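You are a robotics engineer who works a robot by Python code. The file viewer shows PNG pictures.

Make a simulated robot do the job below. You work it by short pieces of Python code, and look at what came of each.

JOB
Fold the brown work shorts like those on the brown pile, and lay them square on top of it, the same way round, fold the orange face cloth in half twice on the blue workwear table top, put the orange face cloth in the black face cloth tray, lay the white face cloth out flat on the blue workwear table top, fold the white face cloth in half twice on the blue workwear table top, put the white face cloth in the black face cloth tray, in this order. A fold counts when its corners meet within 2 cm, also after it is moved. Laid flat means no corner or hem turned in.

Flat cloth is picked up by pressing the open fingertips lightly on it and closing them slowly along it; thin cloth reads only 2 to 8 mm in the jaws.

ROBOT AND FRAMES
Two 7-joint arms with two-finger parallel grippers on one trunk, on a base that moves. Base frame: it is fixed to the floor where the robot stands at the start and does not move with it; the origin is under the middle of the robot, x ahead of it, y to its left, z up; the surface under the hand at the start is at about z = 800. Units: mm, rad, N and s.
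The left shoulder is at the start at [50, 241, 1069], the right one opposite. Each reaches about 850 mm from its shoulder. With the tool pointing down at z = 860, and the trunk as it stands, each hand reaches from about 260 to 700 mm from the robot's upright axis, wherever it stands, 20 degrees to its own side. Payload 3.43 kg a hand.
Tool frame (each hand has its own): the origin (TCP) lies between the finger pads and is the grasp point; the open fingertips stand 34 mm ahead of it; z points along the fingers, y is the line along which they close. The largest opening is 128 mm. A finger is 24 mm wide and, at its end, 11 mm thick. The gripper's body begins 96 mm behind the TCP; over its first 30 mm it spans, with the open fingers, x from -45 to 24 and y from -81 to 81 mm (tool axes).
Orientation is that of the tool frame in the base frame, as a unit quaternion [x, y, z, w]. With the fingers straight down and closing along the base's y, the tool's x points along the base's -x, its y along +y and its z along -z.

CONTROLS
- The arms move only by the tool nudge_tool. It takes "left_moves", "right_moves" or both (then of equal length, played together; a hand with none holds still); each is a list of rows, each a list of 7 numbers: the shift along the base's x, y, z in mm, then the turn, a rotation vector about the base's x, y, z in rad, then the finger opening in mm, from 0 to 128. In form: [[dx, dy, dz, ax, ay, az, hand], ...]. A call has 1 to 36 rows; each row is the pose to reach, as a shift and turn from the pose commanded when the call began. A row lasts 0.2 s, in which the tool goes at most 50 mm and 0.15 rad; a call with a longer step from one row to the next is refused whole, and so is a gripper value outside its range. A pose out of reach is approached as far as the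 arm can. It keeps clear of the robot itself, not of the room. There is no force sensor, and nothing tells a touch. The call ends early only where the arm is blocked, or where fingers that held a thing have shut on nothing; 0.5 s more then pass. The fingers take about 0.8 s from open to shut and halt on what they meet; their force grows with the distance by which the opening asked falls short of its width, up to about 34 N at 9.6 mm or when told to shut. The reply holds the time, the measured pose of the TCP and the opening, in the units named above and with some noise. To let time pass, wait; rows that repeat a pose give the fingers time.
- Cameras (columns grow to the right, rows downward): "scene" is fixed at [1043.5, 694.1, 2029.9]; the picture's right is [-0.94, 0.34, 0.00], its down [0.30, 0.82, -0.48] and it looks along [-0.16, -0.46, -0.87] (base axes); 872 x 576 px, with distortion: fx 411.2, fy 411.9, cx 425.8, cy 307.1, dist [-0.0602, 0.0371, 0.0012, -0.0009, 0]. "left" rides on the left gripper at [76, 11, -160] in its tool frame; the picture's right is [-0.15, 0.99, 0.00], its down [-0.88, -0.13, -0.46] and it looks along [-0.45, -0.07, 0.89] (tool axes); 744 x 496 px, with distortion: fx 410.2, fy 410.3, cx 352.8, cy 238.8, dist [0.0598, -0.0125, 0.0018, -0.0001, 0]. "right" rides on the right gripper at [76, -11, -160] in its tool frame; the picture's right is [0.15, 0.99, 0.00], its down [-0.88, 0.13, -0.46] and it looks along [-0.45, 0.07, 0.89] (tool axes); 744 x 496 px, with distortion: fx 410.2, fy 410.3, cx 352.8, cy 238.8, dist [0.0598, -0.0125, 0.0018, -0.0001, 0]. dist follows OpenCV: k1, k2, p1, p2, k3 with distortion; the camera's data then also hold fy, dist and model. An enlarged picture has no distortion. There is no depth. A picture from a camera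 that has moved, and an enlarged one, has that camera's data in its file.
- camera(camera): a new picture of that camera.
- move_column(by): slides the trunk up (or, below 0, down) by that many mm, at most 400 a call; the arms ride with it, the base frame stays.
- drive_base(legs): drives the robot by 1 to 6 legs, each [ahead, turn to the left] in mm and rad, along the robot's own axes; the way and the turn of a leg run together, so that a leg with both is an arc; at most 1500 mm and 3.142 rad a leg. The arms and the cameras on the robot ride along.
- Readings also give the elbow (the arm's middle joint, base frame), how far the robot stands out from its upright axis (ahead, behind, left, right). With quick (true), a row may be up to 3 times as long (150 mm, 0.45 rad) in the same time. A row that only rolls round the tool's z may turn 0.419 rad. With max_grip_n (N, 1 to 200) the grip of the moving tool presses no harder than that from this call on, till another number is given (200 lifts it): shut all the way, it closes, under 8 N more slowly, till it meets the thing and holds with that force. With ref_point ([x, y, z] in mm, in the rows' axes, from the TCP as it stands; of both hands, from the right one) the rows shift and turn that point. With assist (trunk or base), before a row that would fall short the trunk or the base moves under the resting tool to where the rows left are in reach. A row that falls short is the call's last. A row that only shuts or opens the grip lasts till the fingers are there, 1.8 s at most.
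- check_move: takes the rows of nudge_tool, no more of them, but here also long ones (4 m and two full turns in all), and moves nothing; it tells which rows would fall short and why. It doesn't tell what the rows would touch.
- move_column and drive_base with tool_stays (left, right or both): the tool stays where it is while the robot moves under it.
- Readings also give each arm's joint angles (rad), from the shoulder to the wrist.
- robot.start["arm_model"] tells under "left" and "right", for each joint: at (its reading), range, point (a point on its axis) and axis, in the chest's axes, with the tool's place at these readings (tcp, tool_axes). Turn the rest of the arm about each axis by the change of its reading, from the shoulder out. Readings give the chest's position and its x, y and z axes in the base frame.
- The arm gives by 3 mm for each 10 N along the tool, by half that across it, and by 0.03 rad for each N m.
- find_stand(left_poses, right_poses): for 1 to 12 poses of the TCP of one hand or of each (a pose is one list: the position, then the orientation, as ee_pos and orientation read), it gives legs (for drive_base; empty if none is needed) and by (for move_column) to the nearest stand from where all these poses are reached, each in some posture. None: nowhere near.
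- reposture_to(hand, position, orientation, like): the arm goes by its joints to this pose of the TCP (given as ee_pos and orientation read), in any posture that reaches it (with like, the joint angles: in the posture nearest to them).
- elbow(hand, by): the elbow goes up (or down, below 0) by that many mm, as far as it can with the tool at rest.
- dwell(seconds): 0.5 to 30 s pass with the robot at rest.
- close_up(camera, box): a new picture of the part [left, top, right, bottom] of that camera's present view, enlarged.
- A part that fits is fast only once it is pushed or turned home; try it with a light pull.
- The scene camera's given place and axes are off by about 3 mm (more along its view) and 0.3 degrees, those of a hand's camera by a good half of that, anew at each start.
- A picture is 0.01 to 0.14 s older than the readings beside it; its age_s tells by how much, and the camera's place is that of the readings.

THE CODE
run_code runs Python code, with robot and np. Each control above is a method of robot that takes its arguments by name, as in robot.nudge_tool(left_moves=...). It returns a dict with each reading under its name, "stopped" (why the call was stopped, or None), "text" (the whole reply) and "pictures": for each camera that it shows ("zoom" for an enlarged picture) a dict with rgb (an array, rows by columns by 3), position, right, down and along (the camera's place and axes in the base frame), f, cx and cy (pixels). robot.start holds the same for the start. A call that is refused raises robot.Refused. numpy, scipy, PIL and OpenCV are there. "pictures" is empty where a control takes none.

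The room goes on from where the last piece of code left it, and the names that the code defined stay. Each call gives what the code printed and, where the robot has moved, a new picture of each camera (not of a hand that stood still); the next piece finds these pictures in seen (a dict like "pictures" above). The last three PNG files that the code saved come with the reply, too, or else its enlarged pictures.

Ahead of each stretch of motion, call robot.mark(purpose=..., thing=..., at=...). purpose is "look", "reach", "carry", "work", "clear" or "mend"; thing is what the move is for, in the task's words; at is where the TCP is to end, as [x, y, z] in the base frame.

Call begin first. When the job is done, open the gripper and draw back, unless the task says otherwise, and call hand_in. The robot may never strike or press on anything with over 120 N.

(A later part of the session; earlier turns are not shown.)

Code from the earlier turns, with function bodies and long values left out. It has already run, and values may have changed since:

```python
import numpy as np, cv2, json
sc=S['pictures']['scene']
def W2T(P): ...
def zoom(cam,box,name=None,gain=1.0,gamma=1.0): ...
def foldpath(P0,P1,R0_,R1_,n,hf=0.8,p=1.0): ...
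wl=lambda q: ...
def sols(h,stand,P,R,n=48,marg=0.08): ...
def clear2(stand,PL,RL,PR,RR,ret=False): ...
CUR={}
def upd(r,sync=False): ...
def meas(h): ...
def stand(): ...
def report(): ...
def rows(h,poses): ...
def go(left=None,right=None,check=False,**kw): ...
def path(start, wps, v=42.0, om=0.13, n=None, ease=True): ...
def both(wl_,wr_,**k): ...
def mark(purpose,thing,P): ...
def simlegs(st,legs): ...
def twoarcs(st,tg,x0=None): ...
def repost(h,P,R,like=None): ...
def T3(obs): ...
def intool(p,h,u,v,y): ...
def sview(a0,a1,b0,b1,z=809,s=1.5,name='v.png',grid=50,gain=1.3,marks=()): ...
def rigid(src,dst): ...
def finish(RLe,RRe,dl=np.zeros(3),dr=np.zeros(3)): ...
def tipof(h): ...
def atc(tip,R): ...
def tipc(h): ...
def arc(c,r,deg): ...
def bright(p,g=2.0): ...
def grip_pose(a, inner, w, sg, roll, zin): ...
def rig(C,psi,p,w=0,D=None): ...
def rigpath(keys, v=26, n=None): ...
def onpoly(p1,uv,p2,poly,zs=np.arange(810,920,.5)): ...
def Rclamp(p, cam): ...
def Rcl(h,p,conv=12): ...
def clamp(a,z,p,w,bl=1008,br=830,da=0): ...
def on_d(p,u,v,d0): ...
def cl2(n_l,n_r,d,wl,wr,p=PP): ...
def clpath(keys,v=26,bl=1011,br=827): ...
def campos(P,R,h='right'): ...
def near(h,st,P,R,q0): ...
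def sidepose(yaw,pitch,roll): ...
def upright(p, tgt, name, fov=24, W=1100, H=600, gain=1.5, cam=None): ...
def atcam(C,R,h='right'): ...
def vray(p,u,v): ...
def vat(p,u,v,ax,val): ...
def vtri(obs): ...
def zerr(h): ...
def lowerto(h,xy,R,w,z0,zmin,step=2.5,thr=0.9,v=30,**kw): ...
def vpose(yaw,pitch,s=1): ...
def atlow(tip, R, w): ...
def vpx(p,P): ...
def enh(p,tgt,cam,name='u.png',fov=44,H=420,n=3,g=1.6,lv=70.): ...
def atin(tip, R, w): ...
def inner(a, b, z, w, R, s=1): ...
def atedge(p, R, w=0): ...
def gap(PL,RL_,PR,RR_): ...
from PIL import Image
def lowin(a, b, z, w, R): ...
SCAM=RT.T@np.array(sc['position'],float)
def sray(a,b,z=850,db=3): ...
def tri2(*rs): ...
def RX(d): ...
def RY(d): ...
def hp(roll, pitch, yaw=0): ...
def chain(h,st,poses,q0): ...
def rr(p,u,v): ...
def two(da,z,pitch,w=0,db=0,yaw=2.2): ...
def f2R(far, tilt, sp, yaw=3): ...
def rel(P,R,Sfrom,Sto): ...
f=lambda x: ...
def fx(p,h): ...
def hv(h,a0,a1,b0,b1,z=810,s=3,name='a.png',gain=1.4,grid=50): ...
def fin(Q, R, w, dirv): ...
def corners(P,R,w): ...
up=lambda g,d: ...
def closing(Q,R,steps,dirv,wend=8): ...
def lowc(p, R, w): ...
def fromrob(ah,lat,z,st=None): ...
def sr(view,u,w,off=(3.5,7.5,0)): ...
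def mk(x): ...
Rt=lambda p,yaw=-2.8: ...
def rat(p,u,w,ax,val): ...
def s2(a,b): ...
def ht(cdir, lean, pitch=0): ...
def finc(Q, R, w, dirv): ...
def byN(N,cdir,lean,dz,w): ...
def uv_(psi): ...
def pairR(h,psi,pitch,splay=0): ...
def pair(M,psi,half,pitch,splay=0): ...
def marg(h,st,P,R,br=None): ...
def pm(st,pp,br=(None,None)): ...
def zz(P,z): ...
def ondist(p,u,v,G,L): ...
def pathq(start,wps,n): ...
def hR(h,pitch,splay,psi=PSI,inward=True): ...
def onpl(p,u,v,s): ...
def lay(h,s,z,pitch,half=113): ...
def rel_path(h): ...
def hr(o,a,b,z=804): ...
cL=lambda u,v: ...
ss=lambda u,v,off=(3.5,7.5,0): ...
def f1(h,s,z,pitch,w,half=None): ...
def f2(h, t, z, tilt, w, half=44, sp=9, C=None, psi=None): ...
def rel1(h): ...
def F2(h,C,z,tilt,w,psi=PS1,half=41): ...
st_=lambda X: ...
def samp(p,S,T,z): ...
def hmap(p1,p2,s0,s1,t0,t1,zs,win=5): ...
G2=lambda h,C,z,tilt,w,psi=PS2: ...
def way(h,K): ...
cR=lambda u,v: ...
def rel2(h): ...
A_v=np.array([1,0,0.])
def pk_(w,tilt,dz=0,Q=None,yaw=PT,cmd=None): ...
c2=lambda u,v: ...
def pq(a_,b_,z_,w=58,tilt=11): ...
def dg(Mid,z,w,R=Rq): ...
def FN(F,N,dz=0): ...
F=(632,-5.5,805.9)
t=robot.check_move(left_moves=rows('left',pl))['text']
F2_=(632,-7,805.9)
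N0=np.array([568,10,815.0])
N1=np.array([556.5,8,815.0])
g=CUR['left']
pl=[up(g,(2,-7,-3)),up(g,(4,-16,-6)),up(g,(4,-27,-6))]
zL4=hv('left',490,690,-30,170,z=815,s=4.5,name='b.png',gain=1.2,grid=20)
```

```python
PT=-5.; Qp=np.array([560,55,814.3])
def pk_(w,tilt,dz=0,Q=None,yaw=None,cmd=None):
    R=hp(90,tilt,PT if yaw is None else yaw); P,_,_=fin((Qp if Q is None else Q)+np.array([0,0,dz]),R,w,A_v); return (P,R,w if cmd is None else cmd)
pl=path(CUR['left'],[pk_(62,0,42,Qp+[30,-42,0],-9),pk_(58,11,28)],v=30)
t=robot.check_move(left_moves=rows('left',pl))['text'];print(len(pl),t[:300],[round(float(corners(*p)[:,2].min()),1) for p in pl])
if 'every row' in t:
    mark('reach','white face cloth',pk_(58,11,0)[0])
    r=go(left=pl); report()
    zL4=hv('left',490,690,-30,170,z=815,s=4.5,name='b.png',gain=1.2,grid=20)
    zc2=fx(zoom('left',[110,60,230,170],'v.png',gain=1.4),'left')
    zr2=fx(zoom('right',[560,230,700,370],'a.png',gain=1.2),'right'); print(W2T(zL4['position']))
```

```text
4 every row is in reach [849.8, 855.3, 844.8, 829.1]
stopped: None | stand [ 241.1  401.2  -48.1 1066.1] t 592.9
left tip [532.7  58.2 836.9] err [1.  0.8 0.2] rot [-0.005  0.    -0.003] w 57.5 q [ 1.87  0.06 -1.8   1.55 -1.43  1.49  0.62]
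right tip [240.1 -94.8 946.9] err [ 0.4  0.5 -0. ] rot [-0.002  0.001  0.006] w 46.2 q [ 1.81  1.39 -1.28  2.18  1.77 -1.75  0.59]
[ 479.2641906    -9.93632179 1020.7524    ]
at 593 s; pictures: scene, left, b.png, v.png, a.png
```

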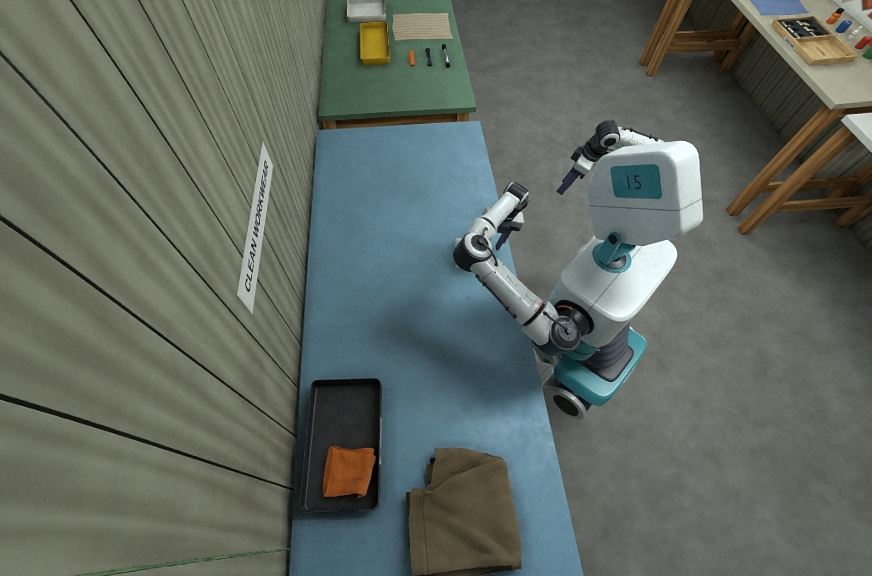

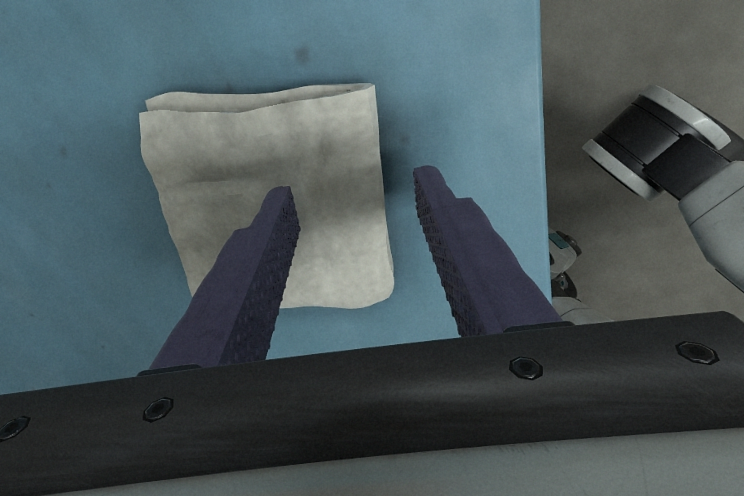

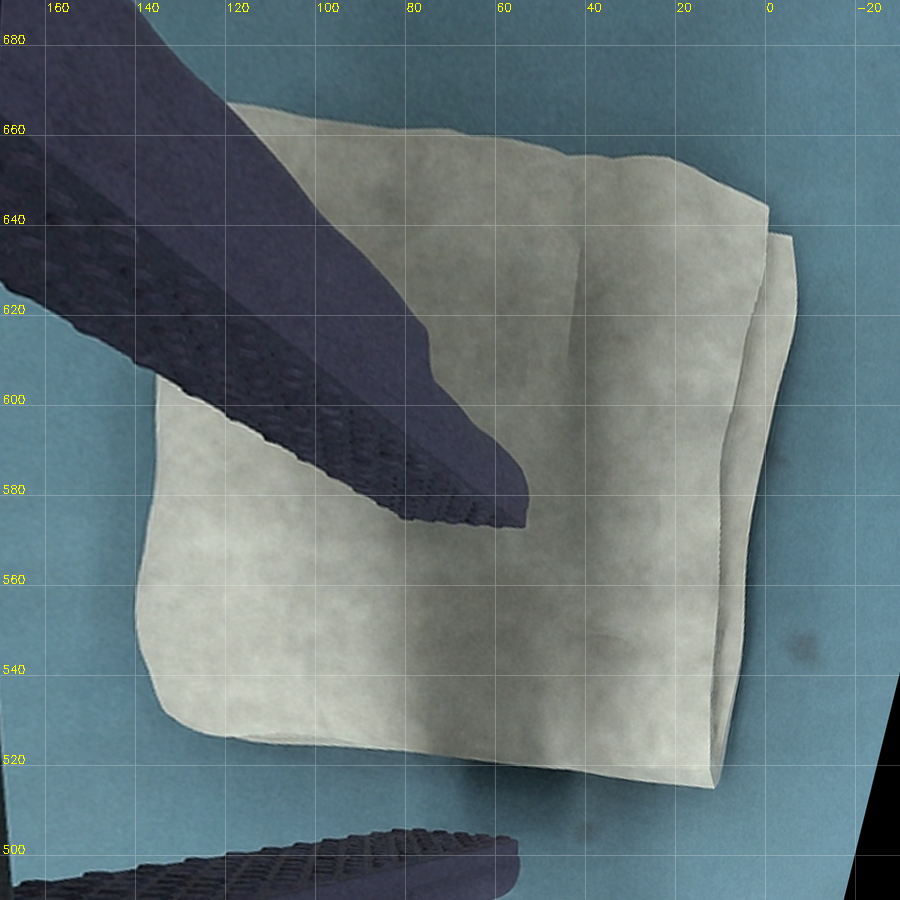

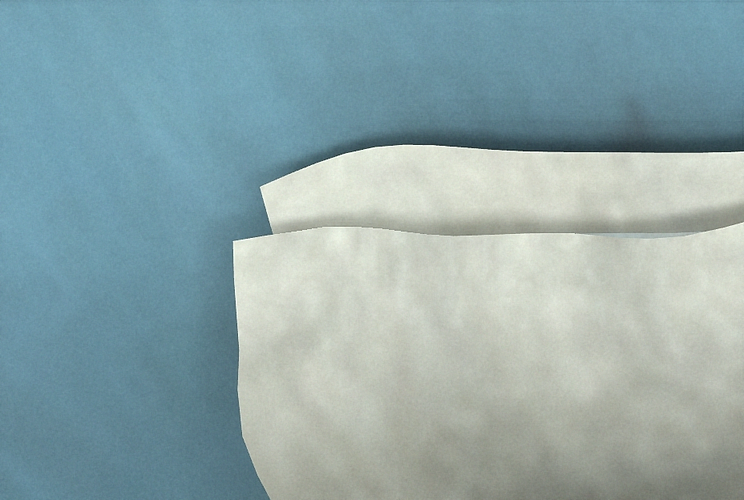

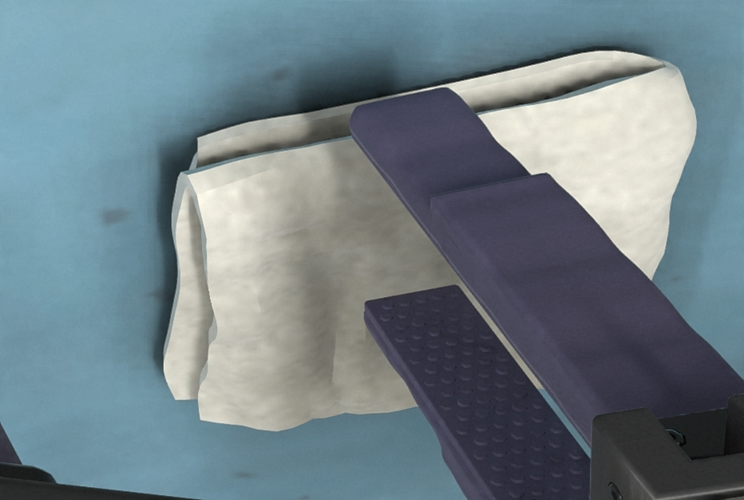

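```python
Qp=np.array([561,55,814.6])
pl=[pk_(55,11.5,15),pk_(54,12,4),pk_(54,12,0),pk_(46,13.5),pk_(39,14),pk_(35,8),pk_(32,2)]
t=robot.check_move(left_moves=rows('left',pl))['text'];print(len(pl),t[:300],[round(float(corners(*p)[:,2].min()),1) for p in pl])
if 'every row' in t:
    r=go(left=pl); report()
    zc2=fx(zoom('left',[250,60,470,240],'v.png',gain=1.4),'left')
    zr2=fx(zoom('right',[560,220,700,360],'a.png',gain=1.2),'right')
```

```text
7 every row is in reach [816.4, 805.1, 801.1, 801.3, 802.5, 808.2, 813.1]
stopped: None | stand [ 241.1  401.2  -48.1 1066.2] t 594.6
left tip [545.5  57.1 814.4] err [0.4 0.7 0.4] rot [-0.004 -0.001 -0.004] w 31.7 q [ 1.78  0.16 -1.78  1.49 -1.39  1.43  0.48]
right tip [240.2 -94.7 946.9] err [ 0.4  0.7 -0. ] rot [-0.002  0.001  0.006] w 46.2 q [ 1.81  1.39 -1.28  2.18  1.77 -1.75  0.59]
at 595 s; pictures: scene, left, v.png, a.png
```

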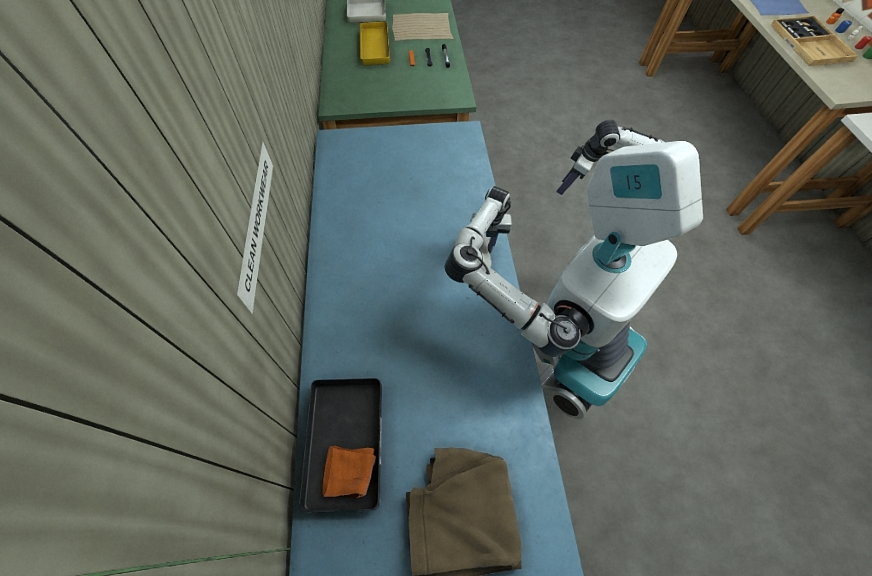

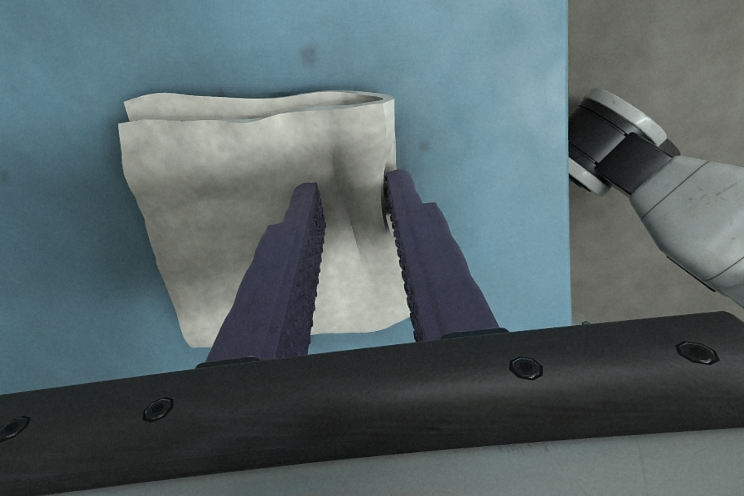

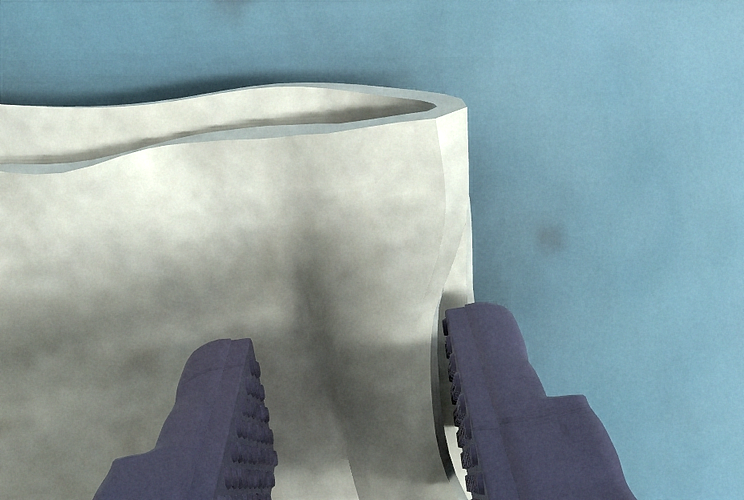

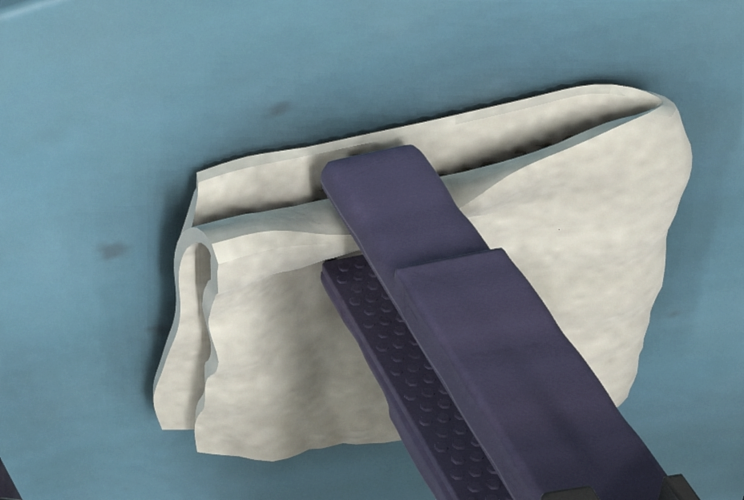

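```python
Q1=np.array([572,54.5,813.2])
tl=lambda w,zq=813.2:np.degrees(np.arcsin((zq-799.6)/(w+11)))
pl=[pk_(44,5,6),pk_(56,9,13,Qp+[6,0,0]),pk_(58,tl(58),8,Q1),pk_(58,tl(58),2,Q1)]+[pk_(w,tl(w),0,Q1) for w in (57,51,45,39)]
t=robot.check_move(left_moves=rows('left',pl))['text'];print(len(pl),t[:300],[round(float(corners(*p)[:,2].min()),1) for p in pl],[round(tl(w),1) for w in (57,51,45,39)])
if 'every row' in t:
    mark('mend','white face cloth',pl[-1][0])
    r=go(left=pl); report()
    zc2=fx(zoom('left',[250,60,470,240],'v.png',gain=1.4),'left')
    zr2=fx(zoom('right',[560,220,700,360],'a.png',gain=1.2),'right')
```

```text
8 every row is in reach [815.8, 817.1, 807.6, 801.6, 799.6, 799.6, 799.6, 799.6] [np.float64(11.5), np.float64(12.7), np.float64(14.1), np.float64(15.8)]
stopped: None | stand [ 241.1  401.2  -48.1 1066.1] t 597.2
left tip [553.3  56.5 809.1] err [0.  0.3 1.2] rot [ 0.001  0.    -0.002] w 38.9 q [ 1.84  0.04 -1.87  1.55 -1.51  1.47  0.64]
right tip [240.  -94.8 946.9] err [ 0.3  0.6 -0. ] rot [-0.002  0.001  0.006] w 46.2 q [ 1.81  1.39 -1.28  2.18  1.77 -1.75  0.59]
at 597 s; pictures: scene, left, v.png, a.png
```

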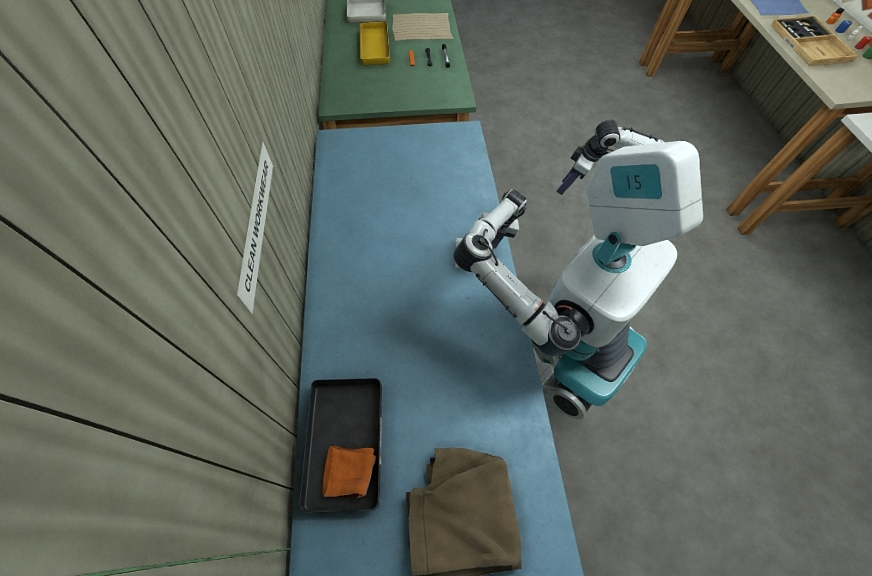

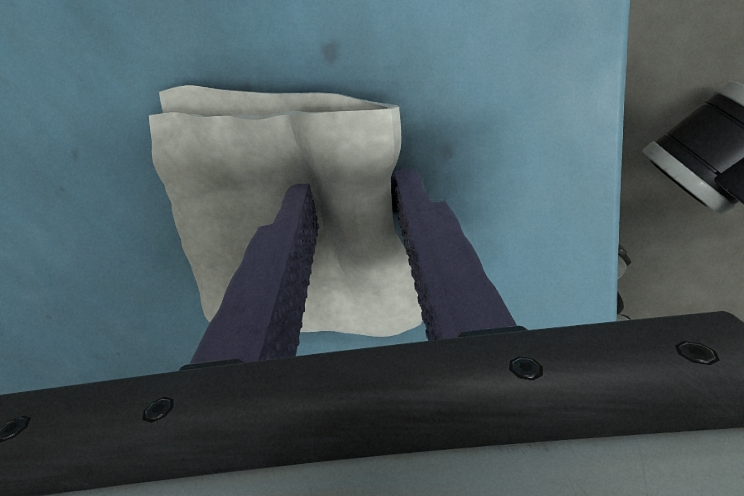

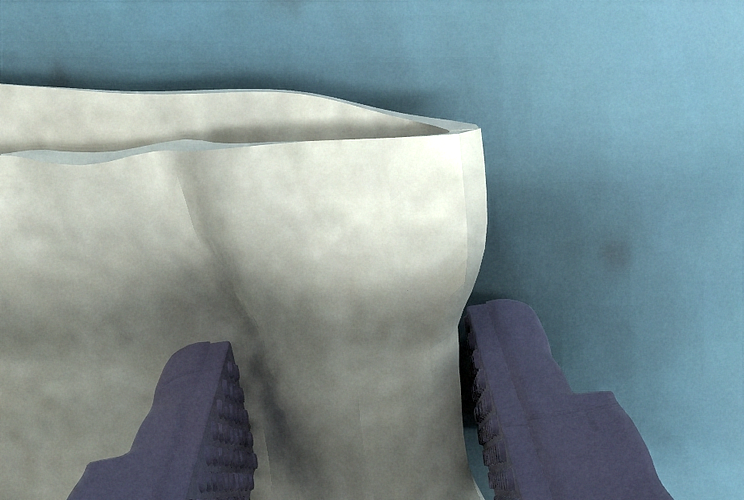

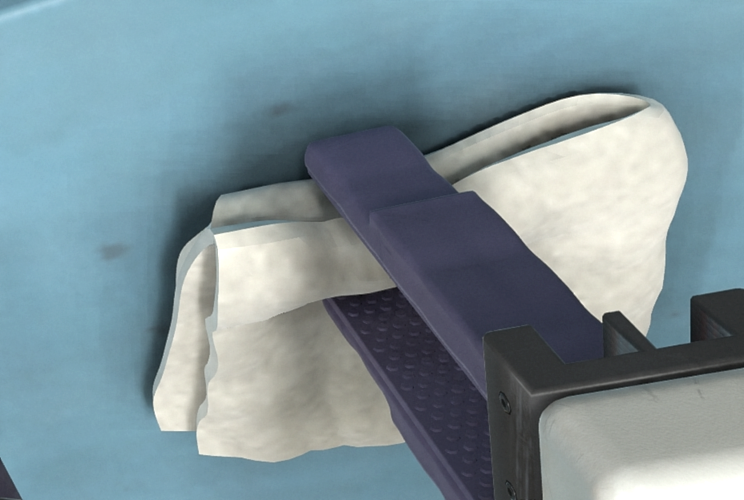

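```python
pl=[pk_(w,t_,dz,Q1) for w,t_,dz in ((33,18,0),(27,20.5,.3),(21,22.5,.6),(16,24,1.0))]+[pk_(11,24,1.4,Q1,cmd=10),pk_(11,24,1.4,Q1,cmd=0)]
print([round(float(corners(p[0],p[1],max(p[2],11))[:,2].min()),1) for p in pl])
mark('reach','white face cloth',pl[-1][0])
r=go(left=pl,max_grip_n=15); report()
zc2=fx(zoom('left',[250,60,470,240],'v.png',gain=1.4),'left')
zr2=fx(zoom('right',[560,220,700,360],'a.png',gain=1.2),'right')
z=sview(900,1180,470,750,z=810,s=3.2,name='b.png',grid=20,gain=1.5)
```

```text
[799.6, 800.2, 801.6, 803.2, 805.7, 805.7]
stopped: None | stand [ 241.1  401.2  -48.1 1066.2] t 599.2
left tip [566.5  55.5 812.4] err [-0.5  0.6  0.1] rot [-0.001 -0.001 -0.003] w 15.8 q [ 1.87 -0.02 -1.92  1.56 -1.58  1.5   0.72]
right tip [240.  -94.8 946.9] err [ 0.3  0.6 -0. ] rot [-0.002  0.001  0.006] w 46.2 q [ 1.81  1.39 -1.28  2.18  1.77 -1.75  0.59]
at 599 s; pictures: scene, left, v.png, a.png, b.png
```

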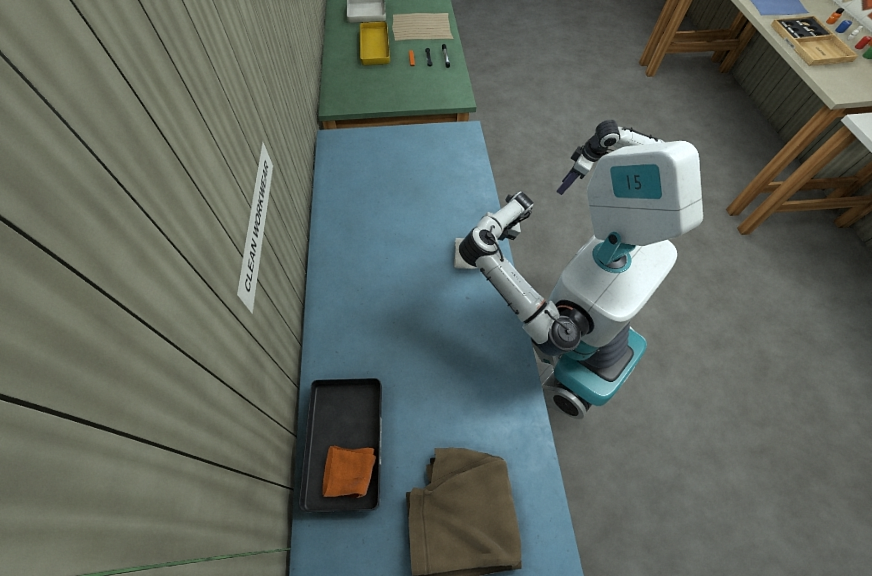

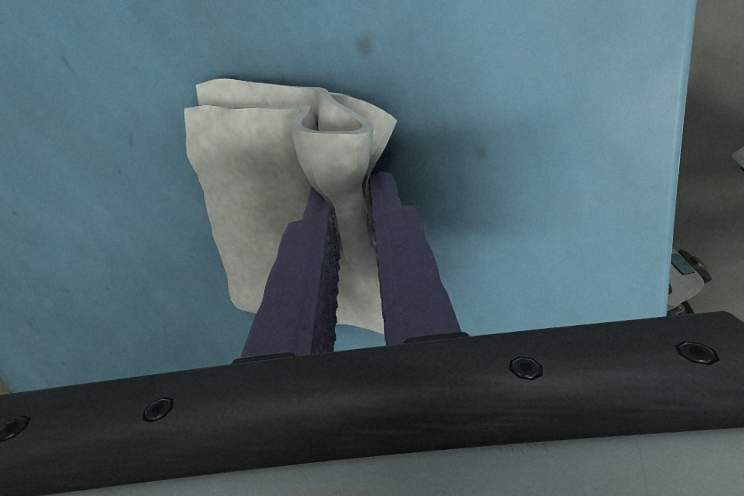

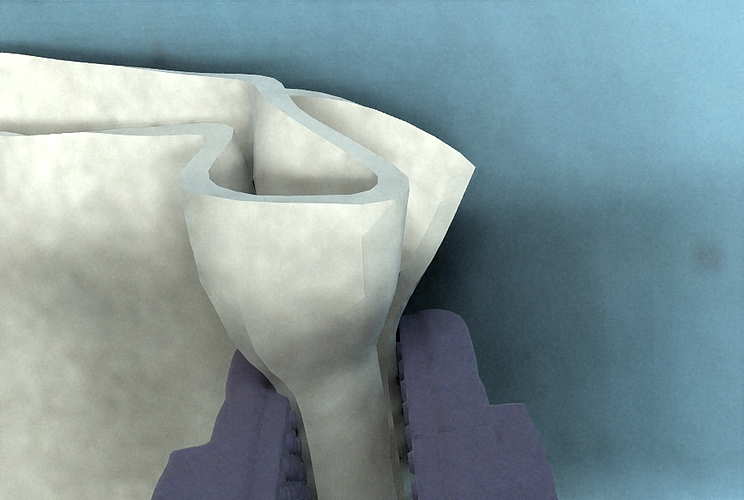

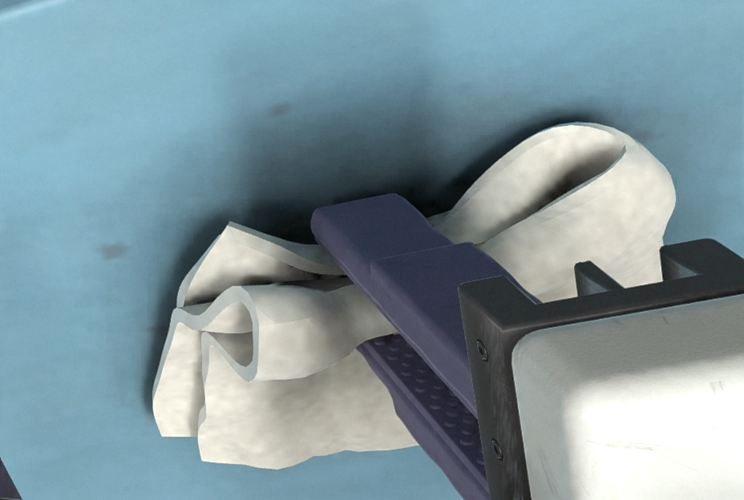

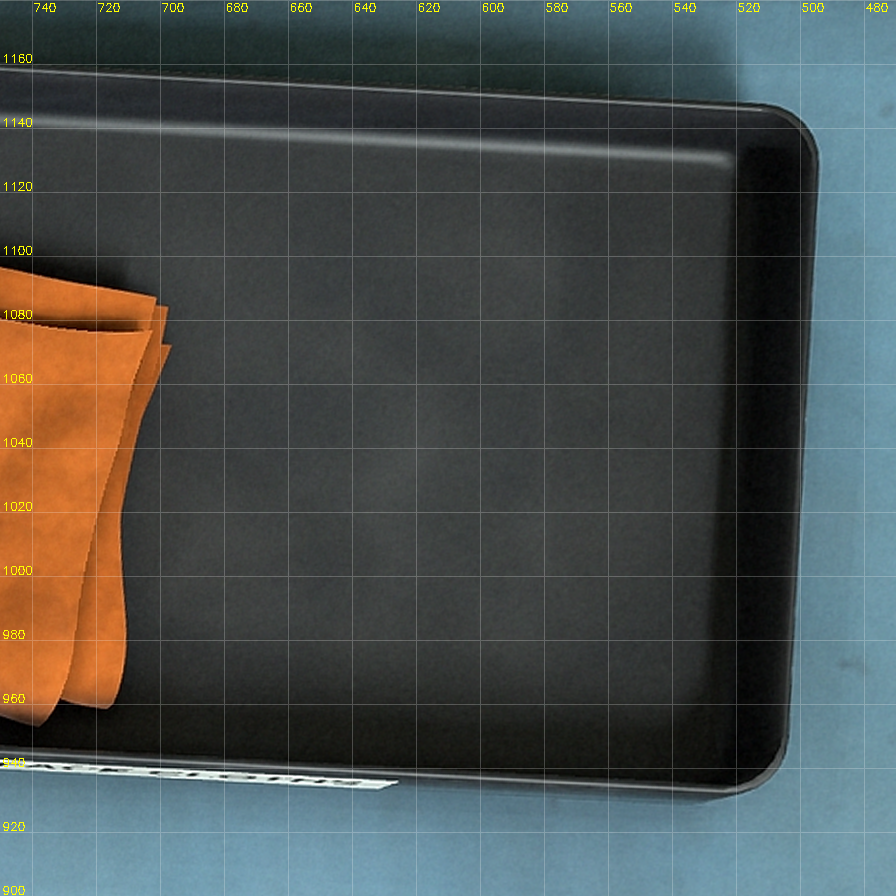

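```python
def ck(a_,b_,z_,tilt,yaw,cmd=0): return pk_(12,tilt,0,np.array([a_,b_,z_]),yaw,cmd)
pl=[ck(572.5,54.5,817,24,-5),ck(574,55,826,26,-5),ck(578,56,842,30,-5),ck(584,58,860,35,-5)]
mark('carry','white face cloth',ck(1022,603,817,24,-2)[0])
r=go(left=pl,max_grip_n=15); report()
zc2=fx(zoom('left',[180,20,470,280],'v.png',gain=1.4),'left')
zr2=fx(zoom('right',[560,220,744,400],'a.png',gain=1.2),'right')
```

```text
stopped: None | stand [ 241.1  401.2  -48.1 1066.1] t 600.5
left tip [579.5  59.3 856.9] err [0.4 0.9 0.4] rot [-0.001 -0.    -0.001] w 14.5 q [ 1.97 -0.08 -1.93  1.6  -1.61  1.62  0.78]
right tip [240.2 -94.8 946.9] err [ 0.5  0.6 -0. ] rot [-0.002  0.001  0.006] w 46.2 q [ 1.81  1.39 -1.28  2.18  1.77 -1.75  0.59]
at 600 s; pictures: scene, left, v.png, a.png
```

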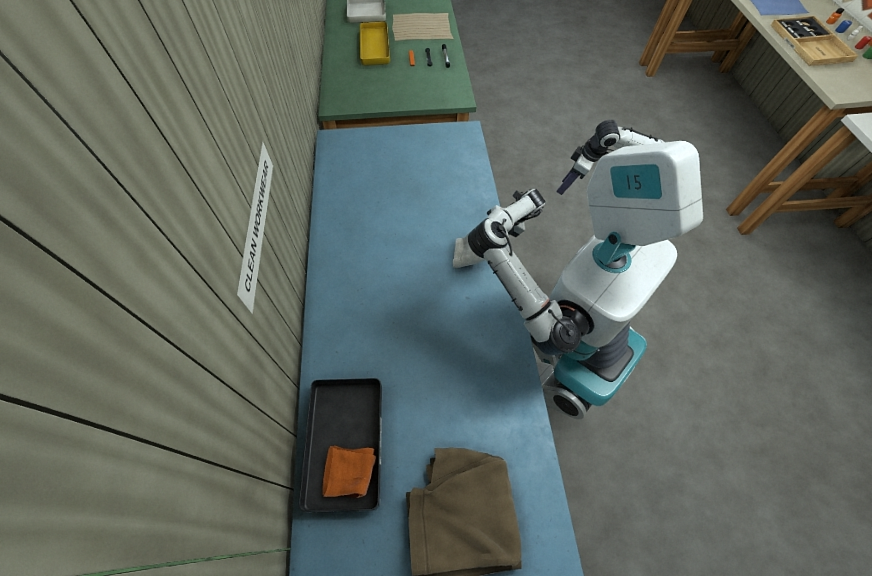

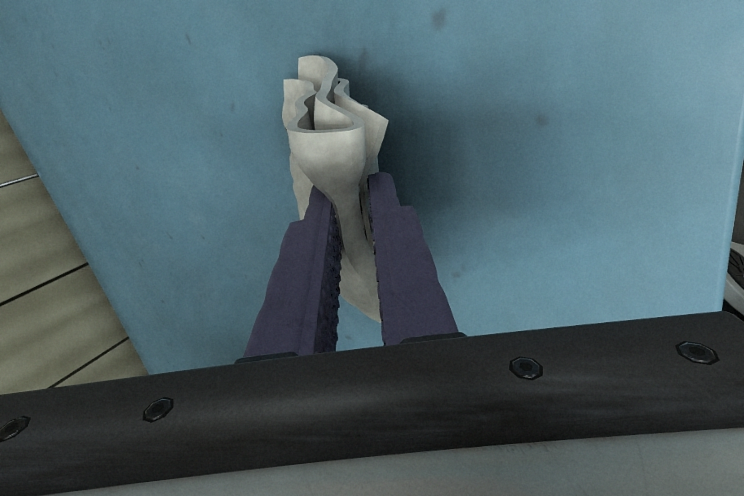

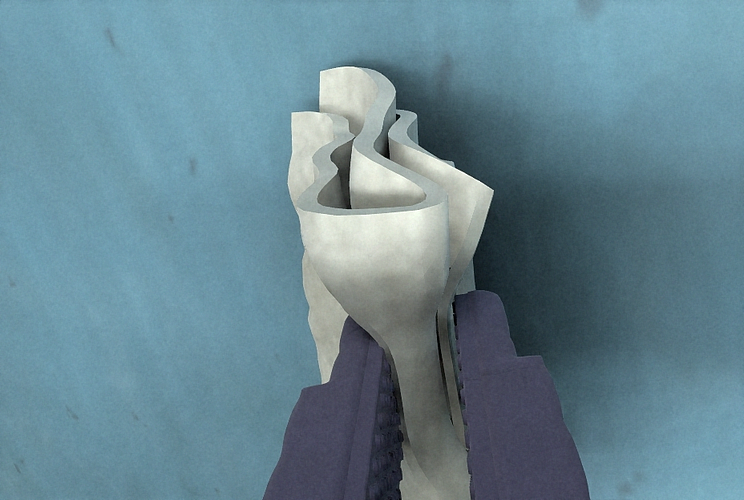

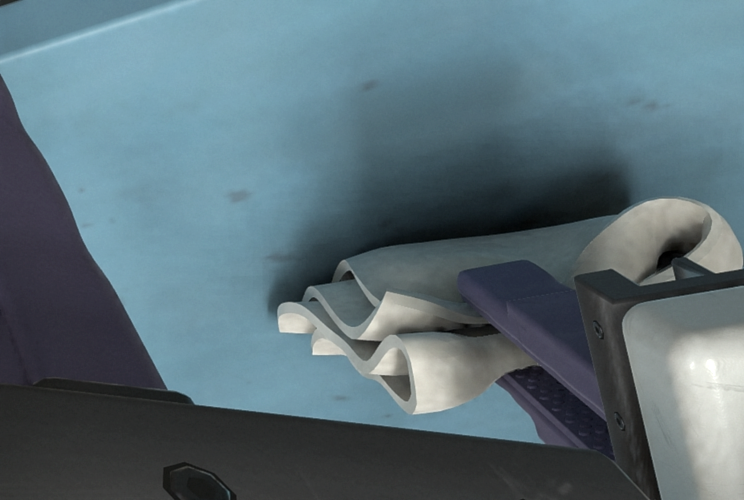

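```python
wl_=[ck(606,68,920,40,-5),ck(690,130,968,42,-10),ck(860,290,980,44,-12),ck(1000,500,978,47,-6),ck(1066,600,945,50,-2)]
pl=path(CUR['left'],wl_,v=42)
t=robot.check_move(left_moves=rows('left',pl))['text'];print(len(pl),t[:400],[(int((p[0]+34*p[1][:,2])[0]),int((p[0]+34*p[1][:,2])[1]),int((p[0]+34*p[1][:,2])[2])) for p in pl[-7:]])
if 'every row' in t:
    r=go(left=pl,max_grip_n=15); report()
    zc2=fx(zoom('left',[180,20,520,300],'v.png',gain=1.4),'left')
    vs=upright(sc,(1070,610,890),'a.png',fov=14,W=900,H=700,gain=1.3,cam='scene')
```

```text
22 every row is in reach [(958, 441, 974), (978, 472, 974), (997, 502, 973), (1015, 529, 969), (1032, 555, 960), (1048, 578, 950), (1062, 600, 940)]
stopped: None | stand [ 241.1  401.2  -48.1 1065.3] t 605.5
left tip [1062.1  600.9  940.5] err [-0.1  0.8  0.1] rot [-0.001  0.002  0.002] w 14.1 q [ 2.48  1.96 -2.01  1.79 -2.3   1.32 -0.98]
right tip [240.  -94.9 946.9] err [ 0.3  0.5 -0. ] rot [-0.002  0.001  0.002] w 46.2 q [ 1.81  1.39 -1.28  2.18  1.77 -1.75  0.6 ]
at 606 s; pictures: scene, left, v.png, a.png
```

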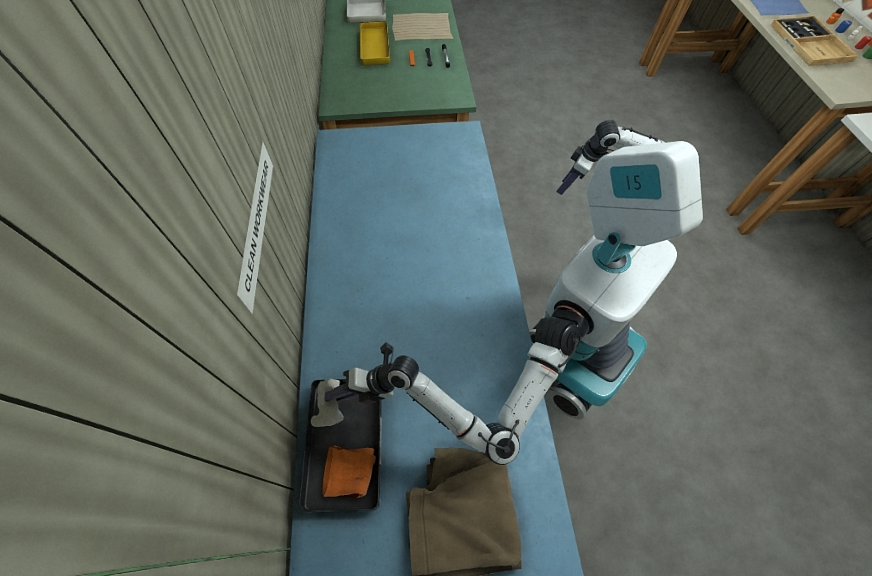

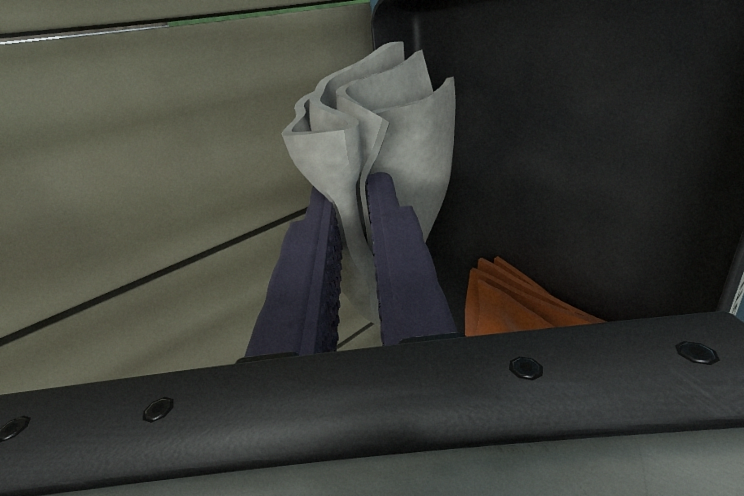

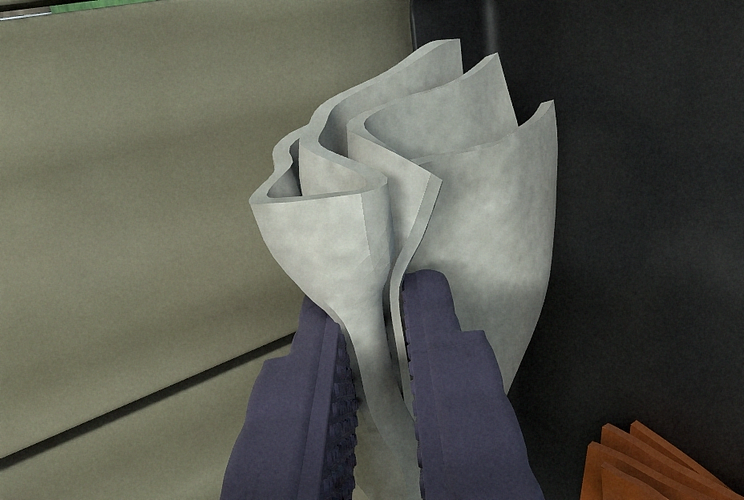

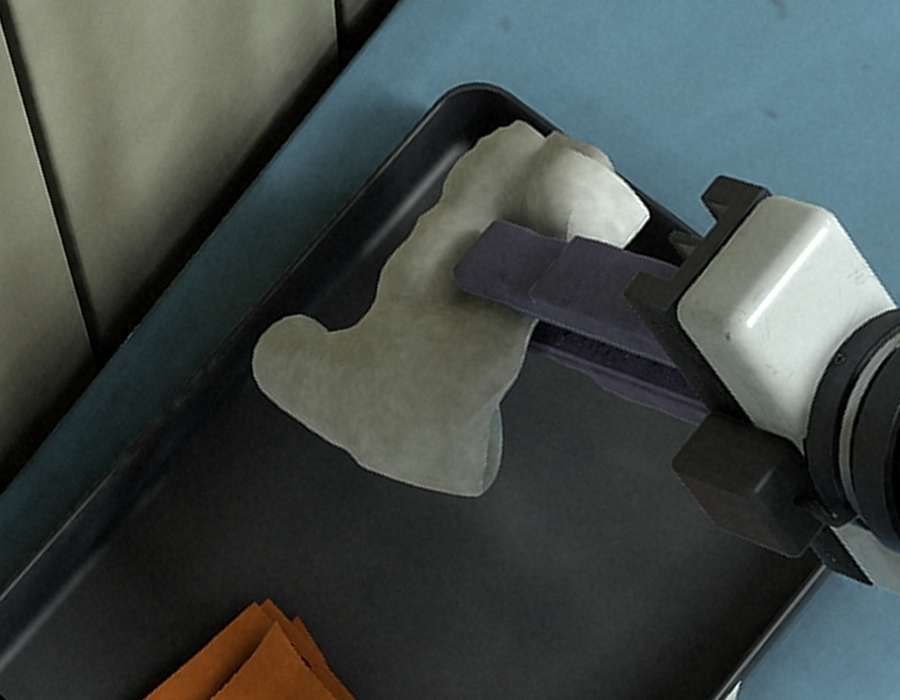

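```python
zc2=fx(zoom('left',[180,20,520,300],'v.png',gain=1.4),'left')
Tt=np.array([1062,601,940.])
for nm,(u,v),Ls in (('L4',(553,100),(90,100,110)),('L3',(498,54),(95,105,115)),('L2',(458,39),(95,105,115)),('L4 mid',(548,260),(80,90,100))):
    print(nm,[ondist(zc2,u,v,Tt,L) for L in Ls])
for nm,(u,v) in (('spine far end',(255,360)),('centre pt',(485,492))):
    o,d=sr(vs,u,v,(0,3,0)); print(nm,[(o+d*(z-o[2])/d[2]).round(0) for z in (870,890,910,930)])
```

```text
L4 [array([1062.,  559.,  860.]), array([1071.,  561.,  849.]), array([1079.,  562.,  838.])]
L3 [array([1078.,  544.,  865.]), array([1087.,  545.,  855.]), array([1096.,  546.,  845.])]
L2 [array([1086.,  538.,  873.]), array([1096.,  538.,  863.]), array([1106.,  539.,  854.])]
L4 mid [array([1068.,  611.,  861.]), array([1075.,  614.,  852.]), array([1082.,  618.,  843.])]
spine far end [array([1125.,  649.,  870.]), array([1120.,  654.,  890.]), array([1115.,  659.,  910.]), array([1110.,  664.,  930.])]
centre pt [array([1035.,  641.,  870.]), array([1032.,  646.,  890.]), array([1028.,  651.,  910.]), array([1025.,  656.,  930.])]
at 606 s; pictures: v.png
```

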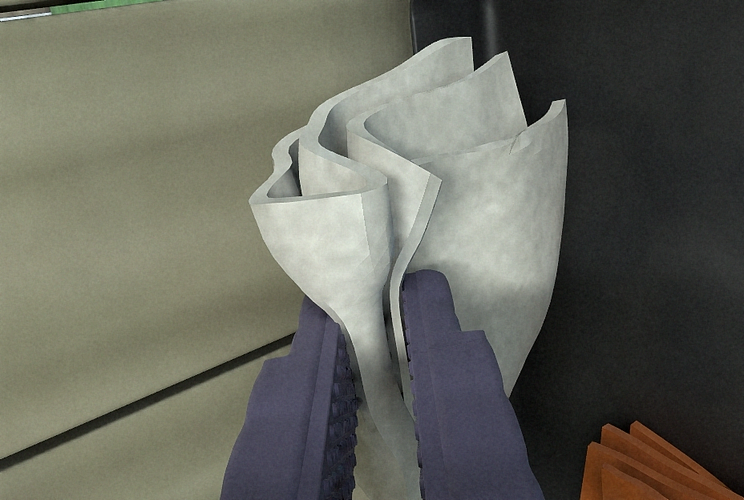

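```python
report()
sc=robot.camera(camera='scene')['pictures']['scene']
Image.fromarray(sc['rgb']).save('s0.png')
u1=upright(sc,(1060,600,860),'s1.png',fov=18,W=1100,H=900,gain=1.2,cam='scene')
pl=robot.camera(camera='left')['pictures']['left']
Image.fromarray(pl['rgb']).resize((1116,744)).save('l0.png')
print(W2T(pl['position']), SCAM)
```

```text
stopped: None | stand [ 241.1  401.2  -48.1 1065.3] t 605.5
left tip [1062.1  600.9  940.5] err [-0.1  0.8  0.1] rot [-0.001  0.002  0.002] w 14.1 q [ 2.48  1.96 -2.01  1.79 -2.3   1.32 -0.98]
right tip [240.  -94.9 946.9] err [ 0.3  0.5 -0. ] rot [-0.002  0.001  0.002] w 46.2 q [ 1.81  1.39 -1.28  2.18  1.77 -1.75  0.6 ]
[ 903.87140395  530.20544614 1056.9       ] [ 828.29730053  940.52678959 2029.9       ]
at 606 s; pictures: s0.png, s1.png, l0.png
```

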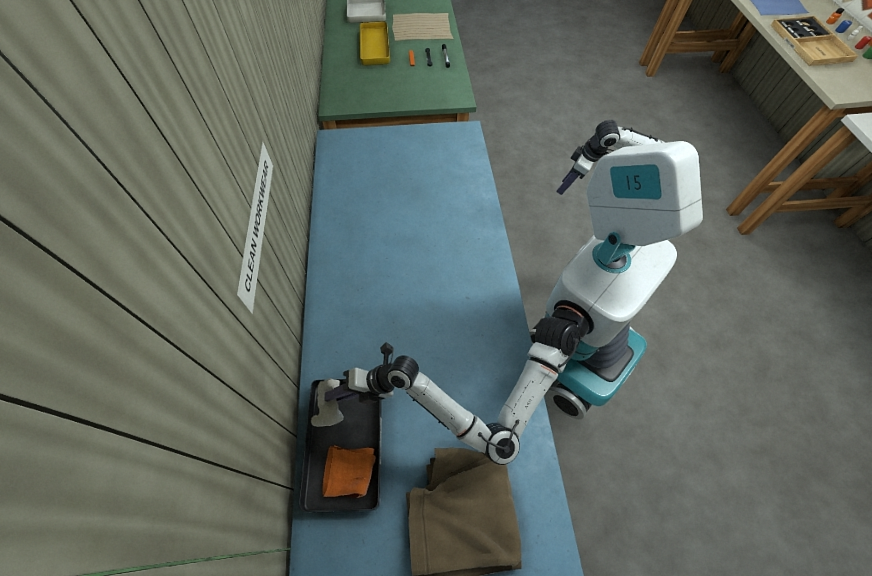

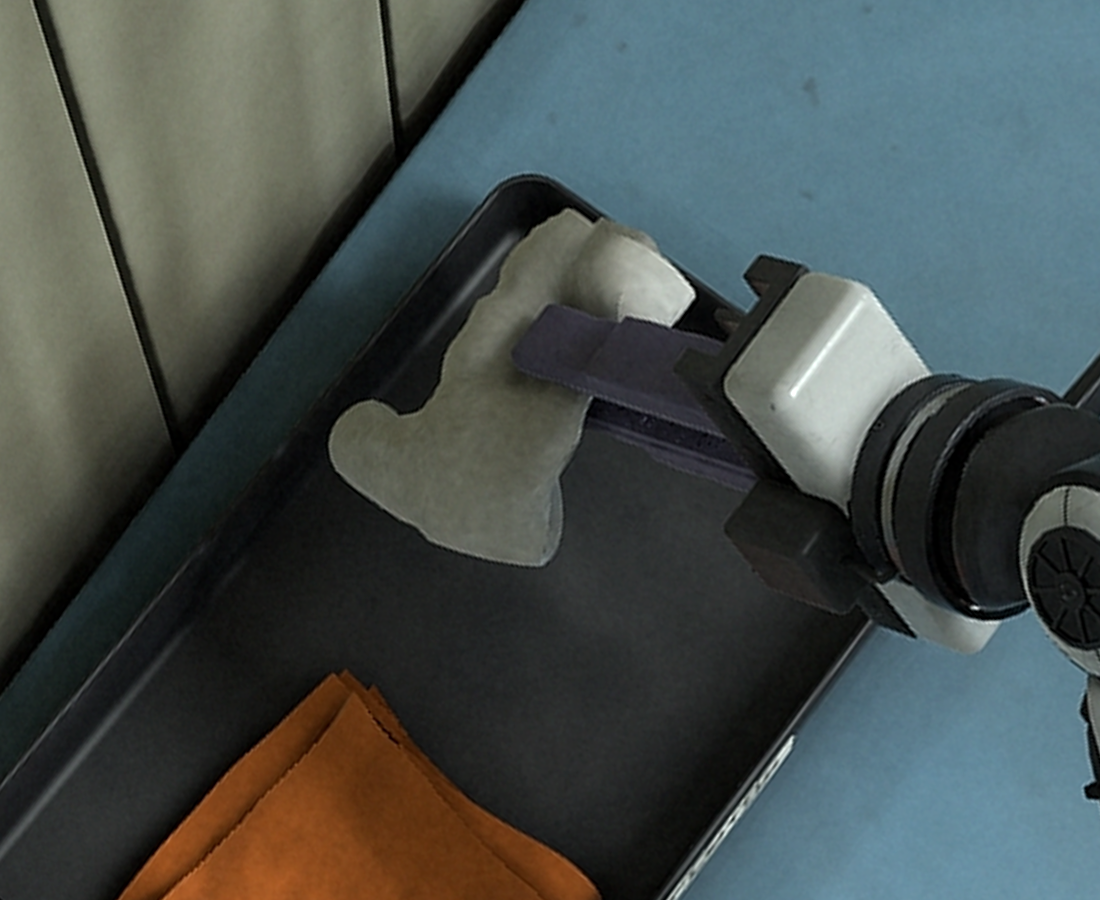

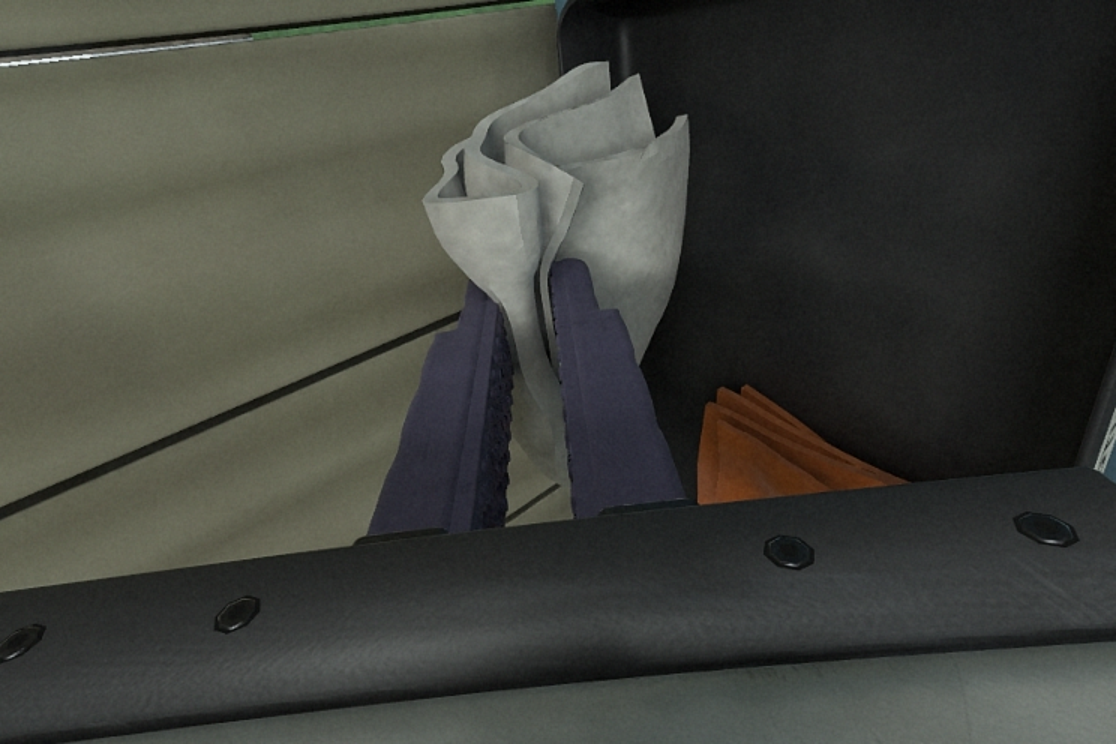

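```python
wps=[ck(1082,601,915,51,-2),ck(1080,602,899,50,-2),ck(1060,602,888,47,-2),ck(1040,603,868,41,-2)]
p=path(CUR['left'],wps,v=14)
print(len(p), robot.check_move(left_moves=rows('left',p))['text'][:200])
mark('carry','white face cloth into the black face cloth tray',ck(1015,603,817,24,-2)[0])
r=go(left=p,max_grip_n=15); report()
sc=robot.camera(camera='scene')['pictures']['scene']
u1=upright(sc,(1060,600,830),'s1.png',fov=15,W=1100,H=900,gain=1.2,cam='scene')
pl=robot.camera(camera='left')['pictures']['left']
Image.fromarray(pl['rgb']).resize((1116,744)).save('l0.png')
```

```text
8 every row is in reach
stopped: None | stand [ 241.1  401.2  -48.1 1067.1] t 608.2
left tip [1035.7  603.3  864.6] err [0.2 0.1 0.6] rot [ 0.003  0.    -0.002] w 14.1 q [ 2.43  2.   -2.09  1.79 -2.25  1.32 -0.96]
right tip [240.1 -94.8 946.7] err [ 0.4  0.5 -0.2] rot [-0.002  0.001  0.002] w 46.2 q [ 1.8   1.4  -1.28  2.18  1.76 -1.75  0.59]
at 608 s; pictures: scene, left, s1.png, l0.png
```

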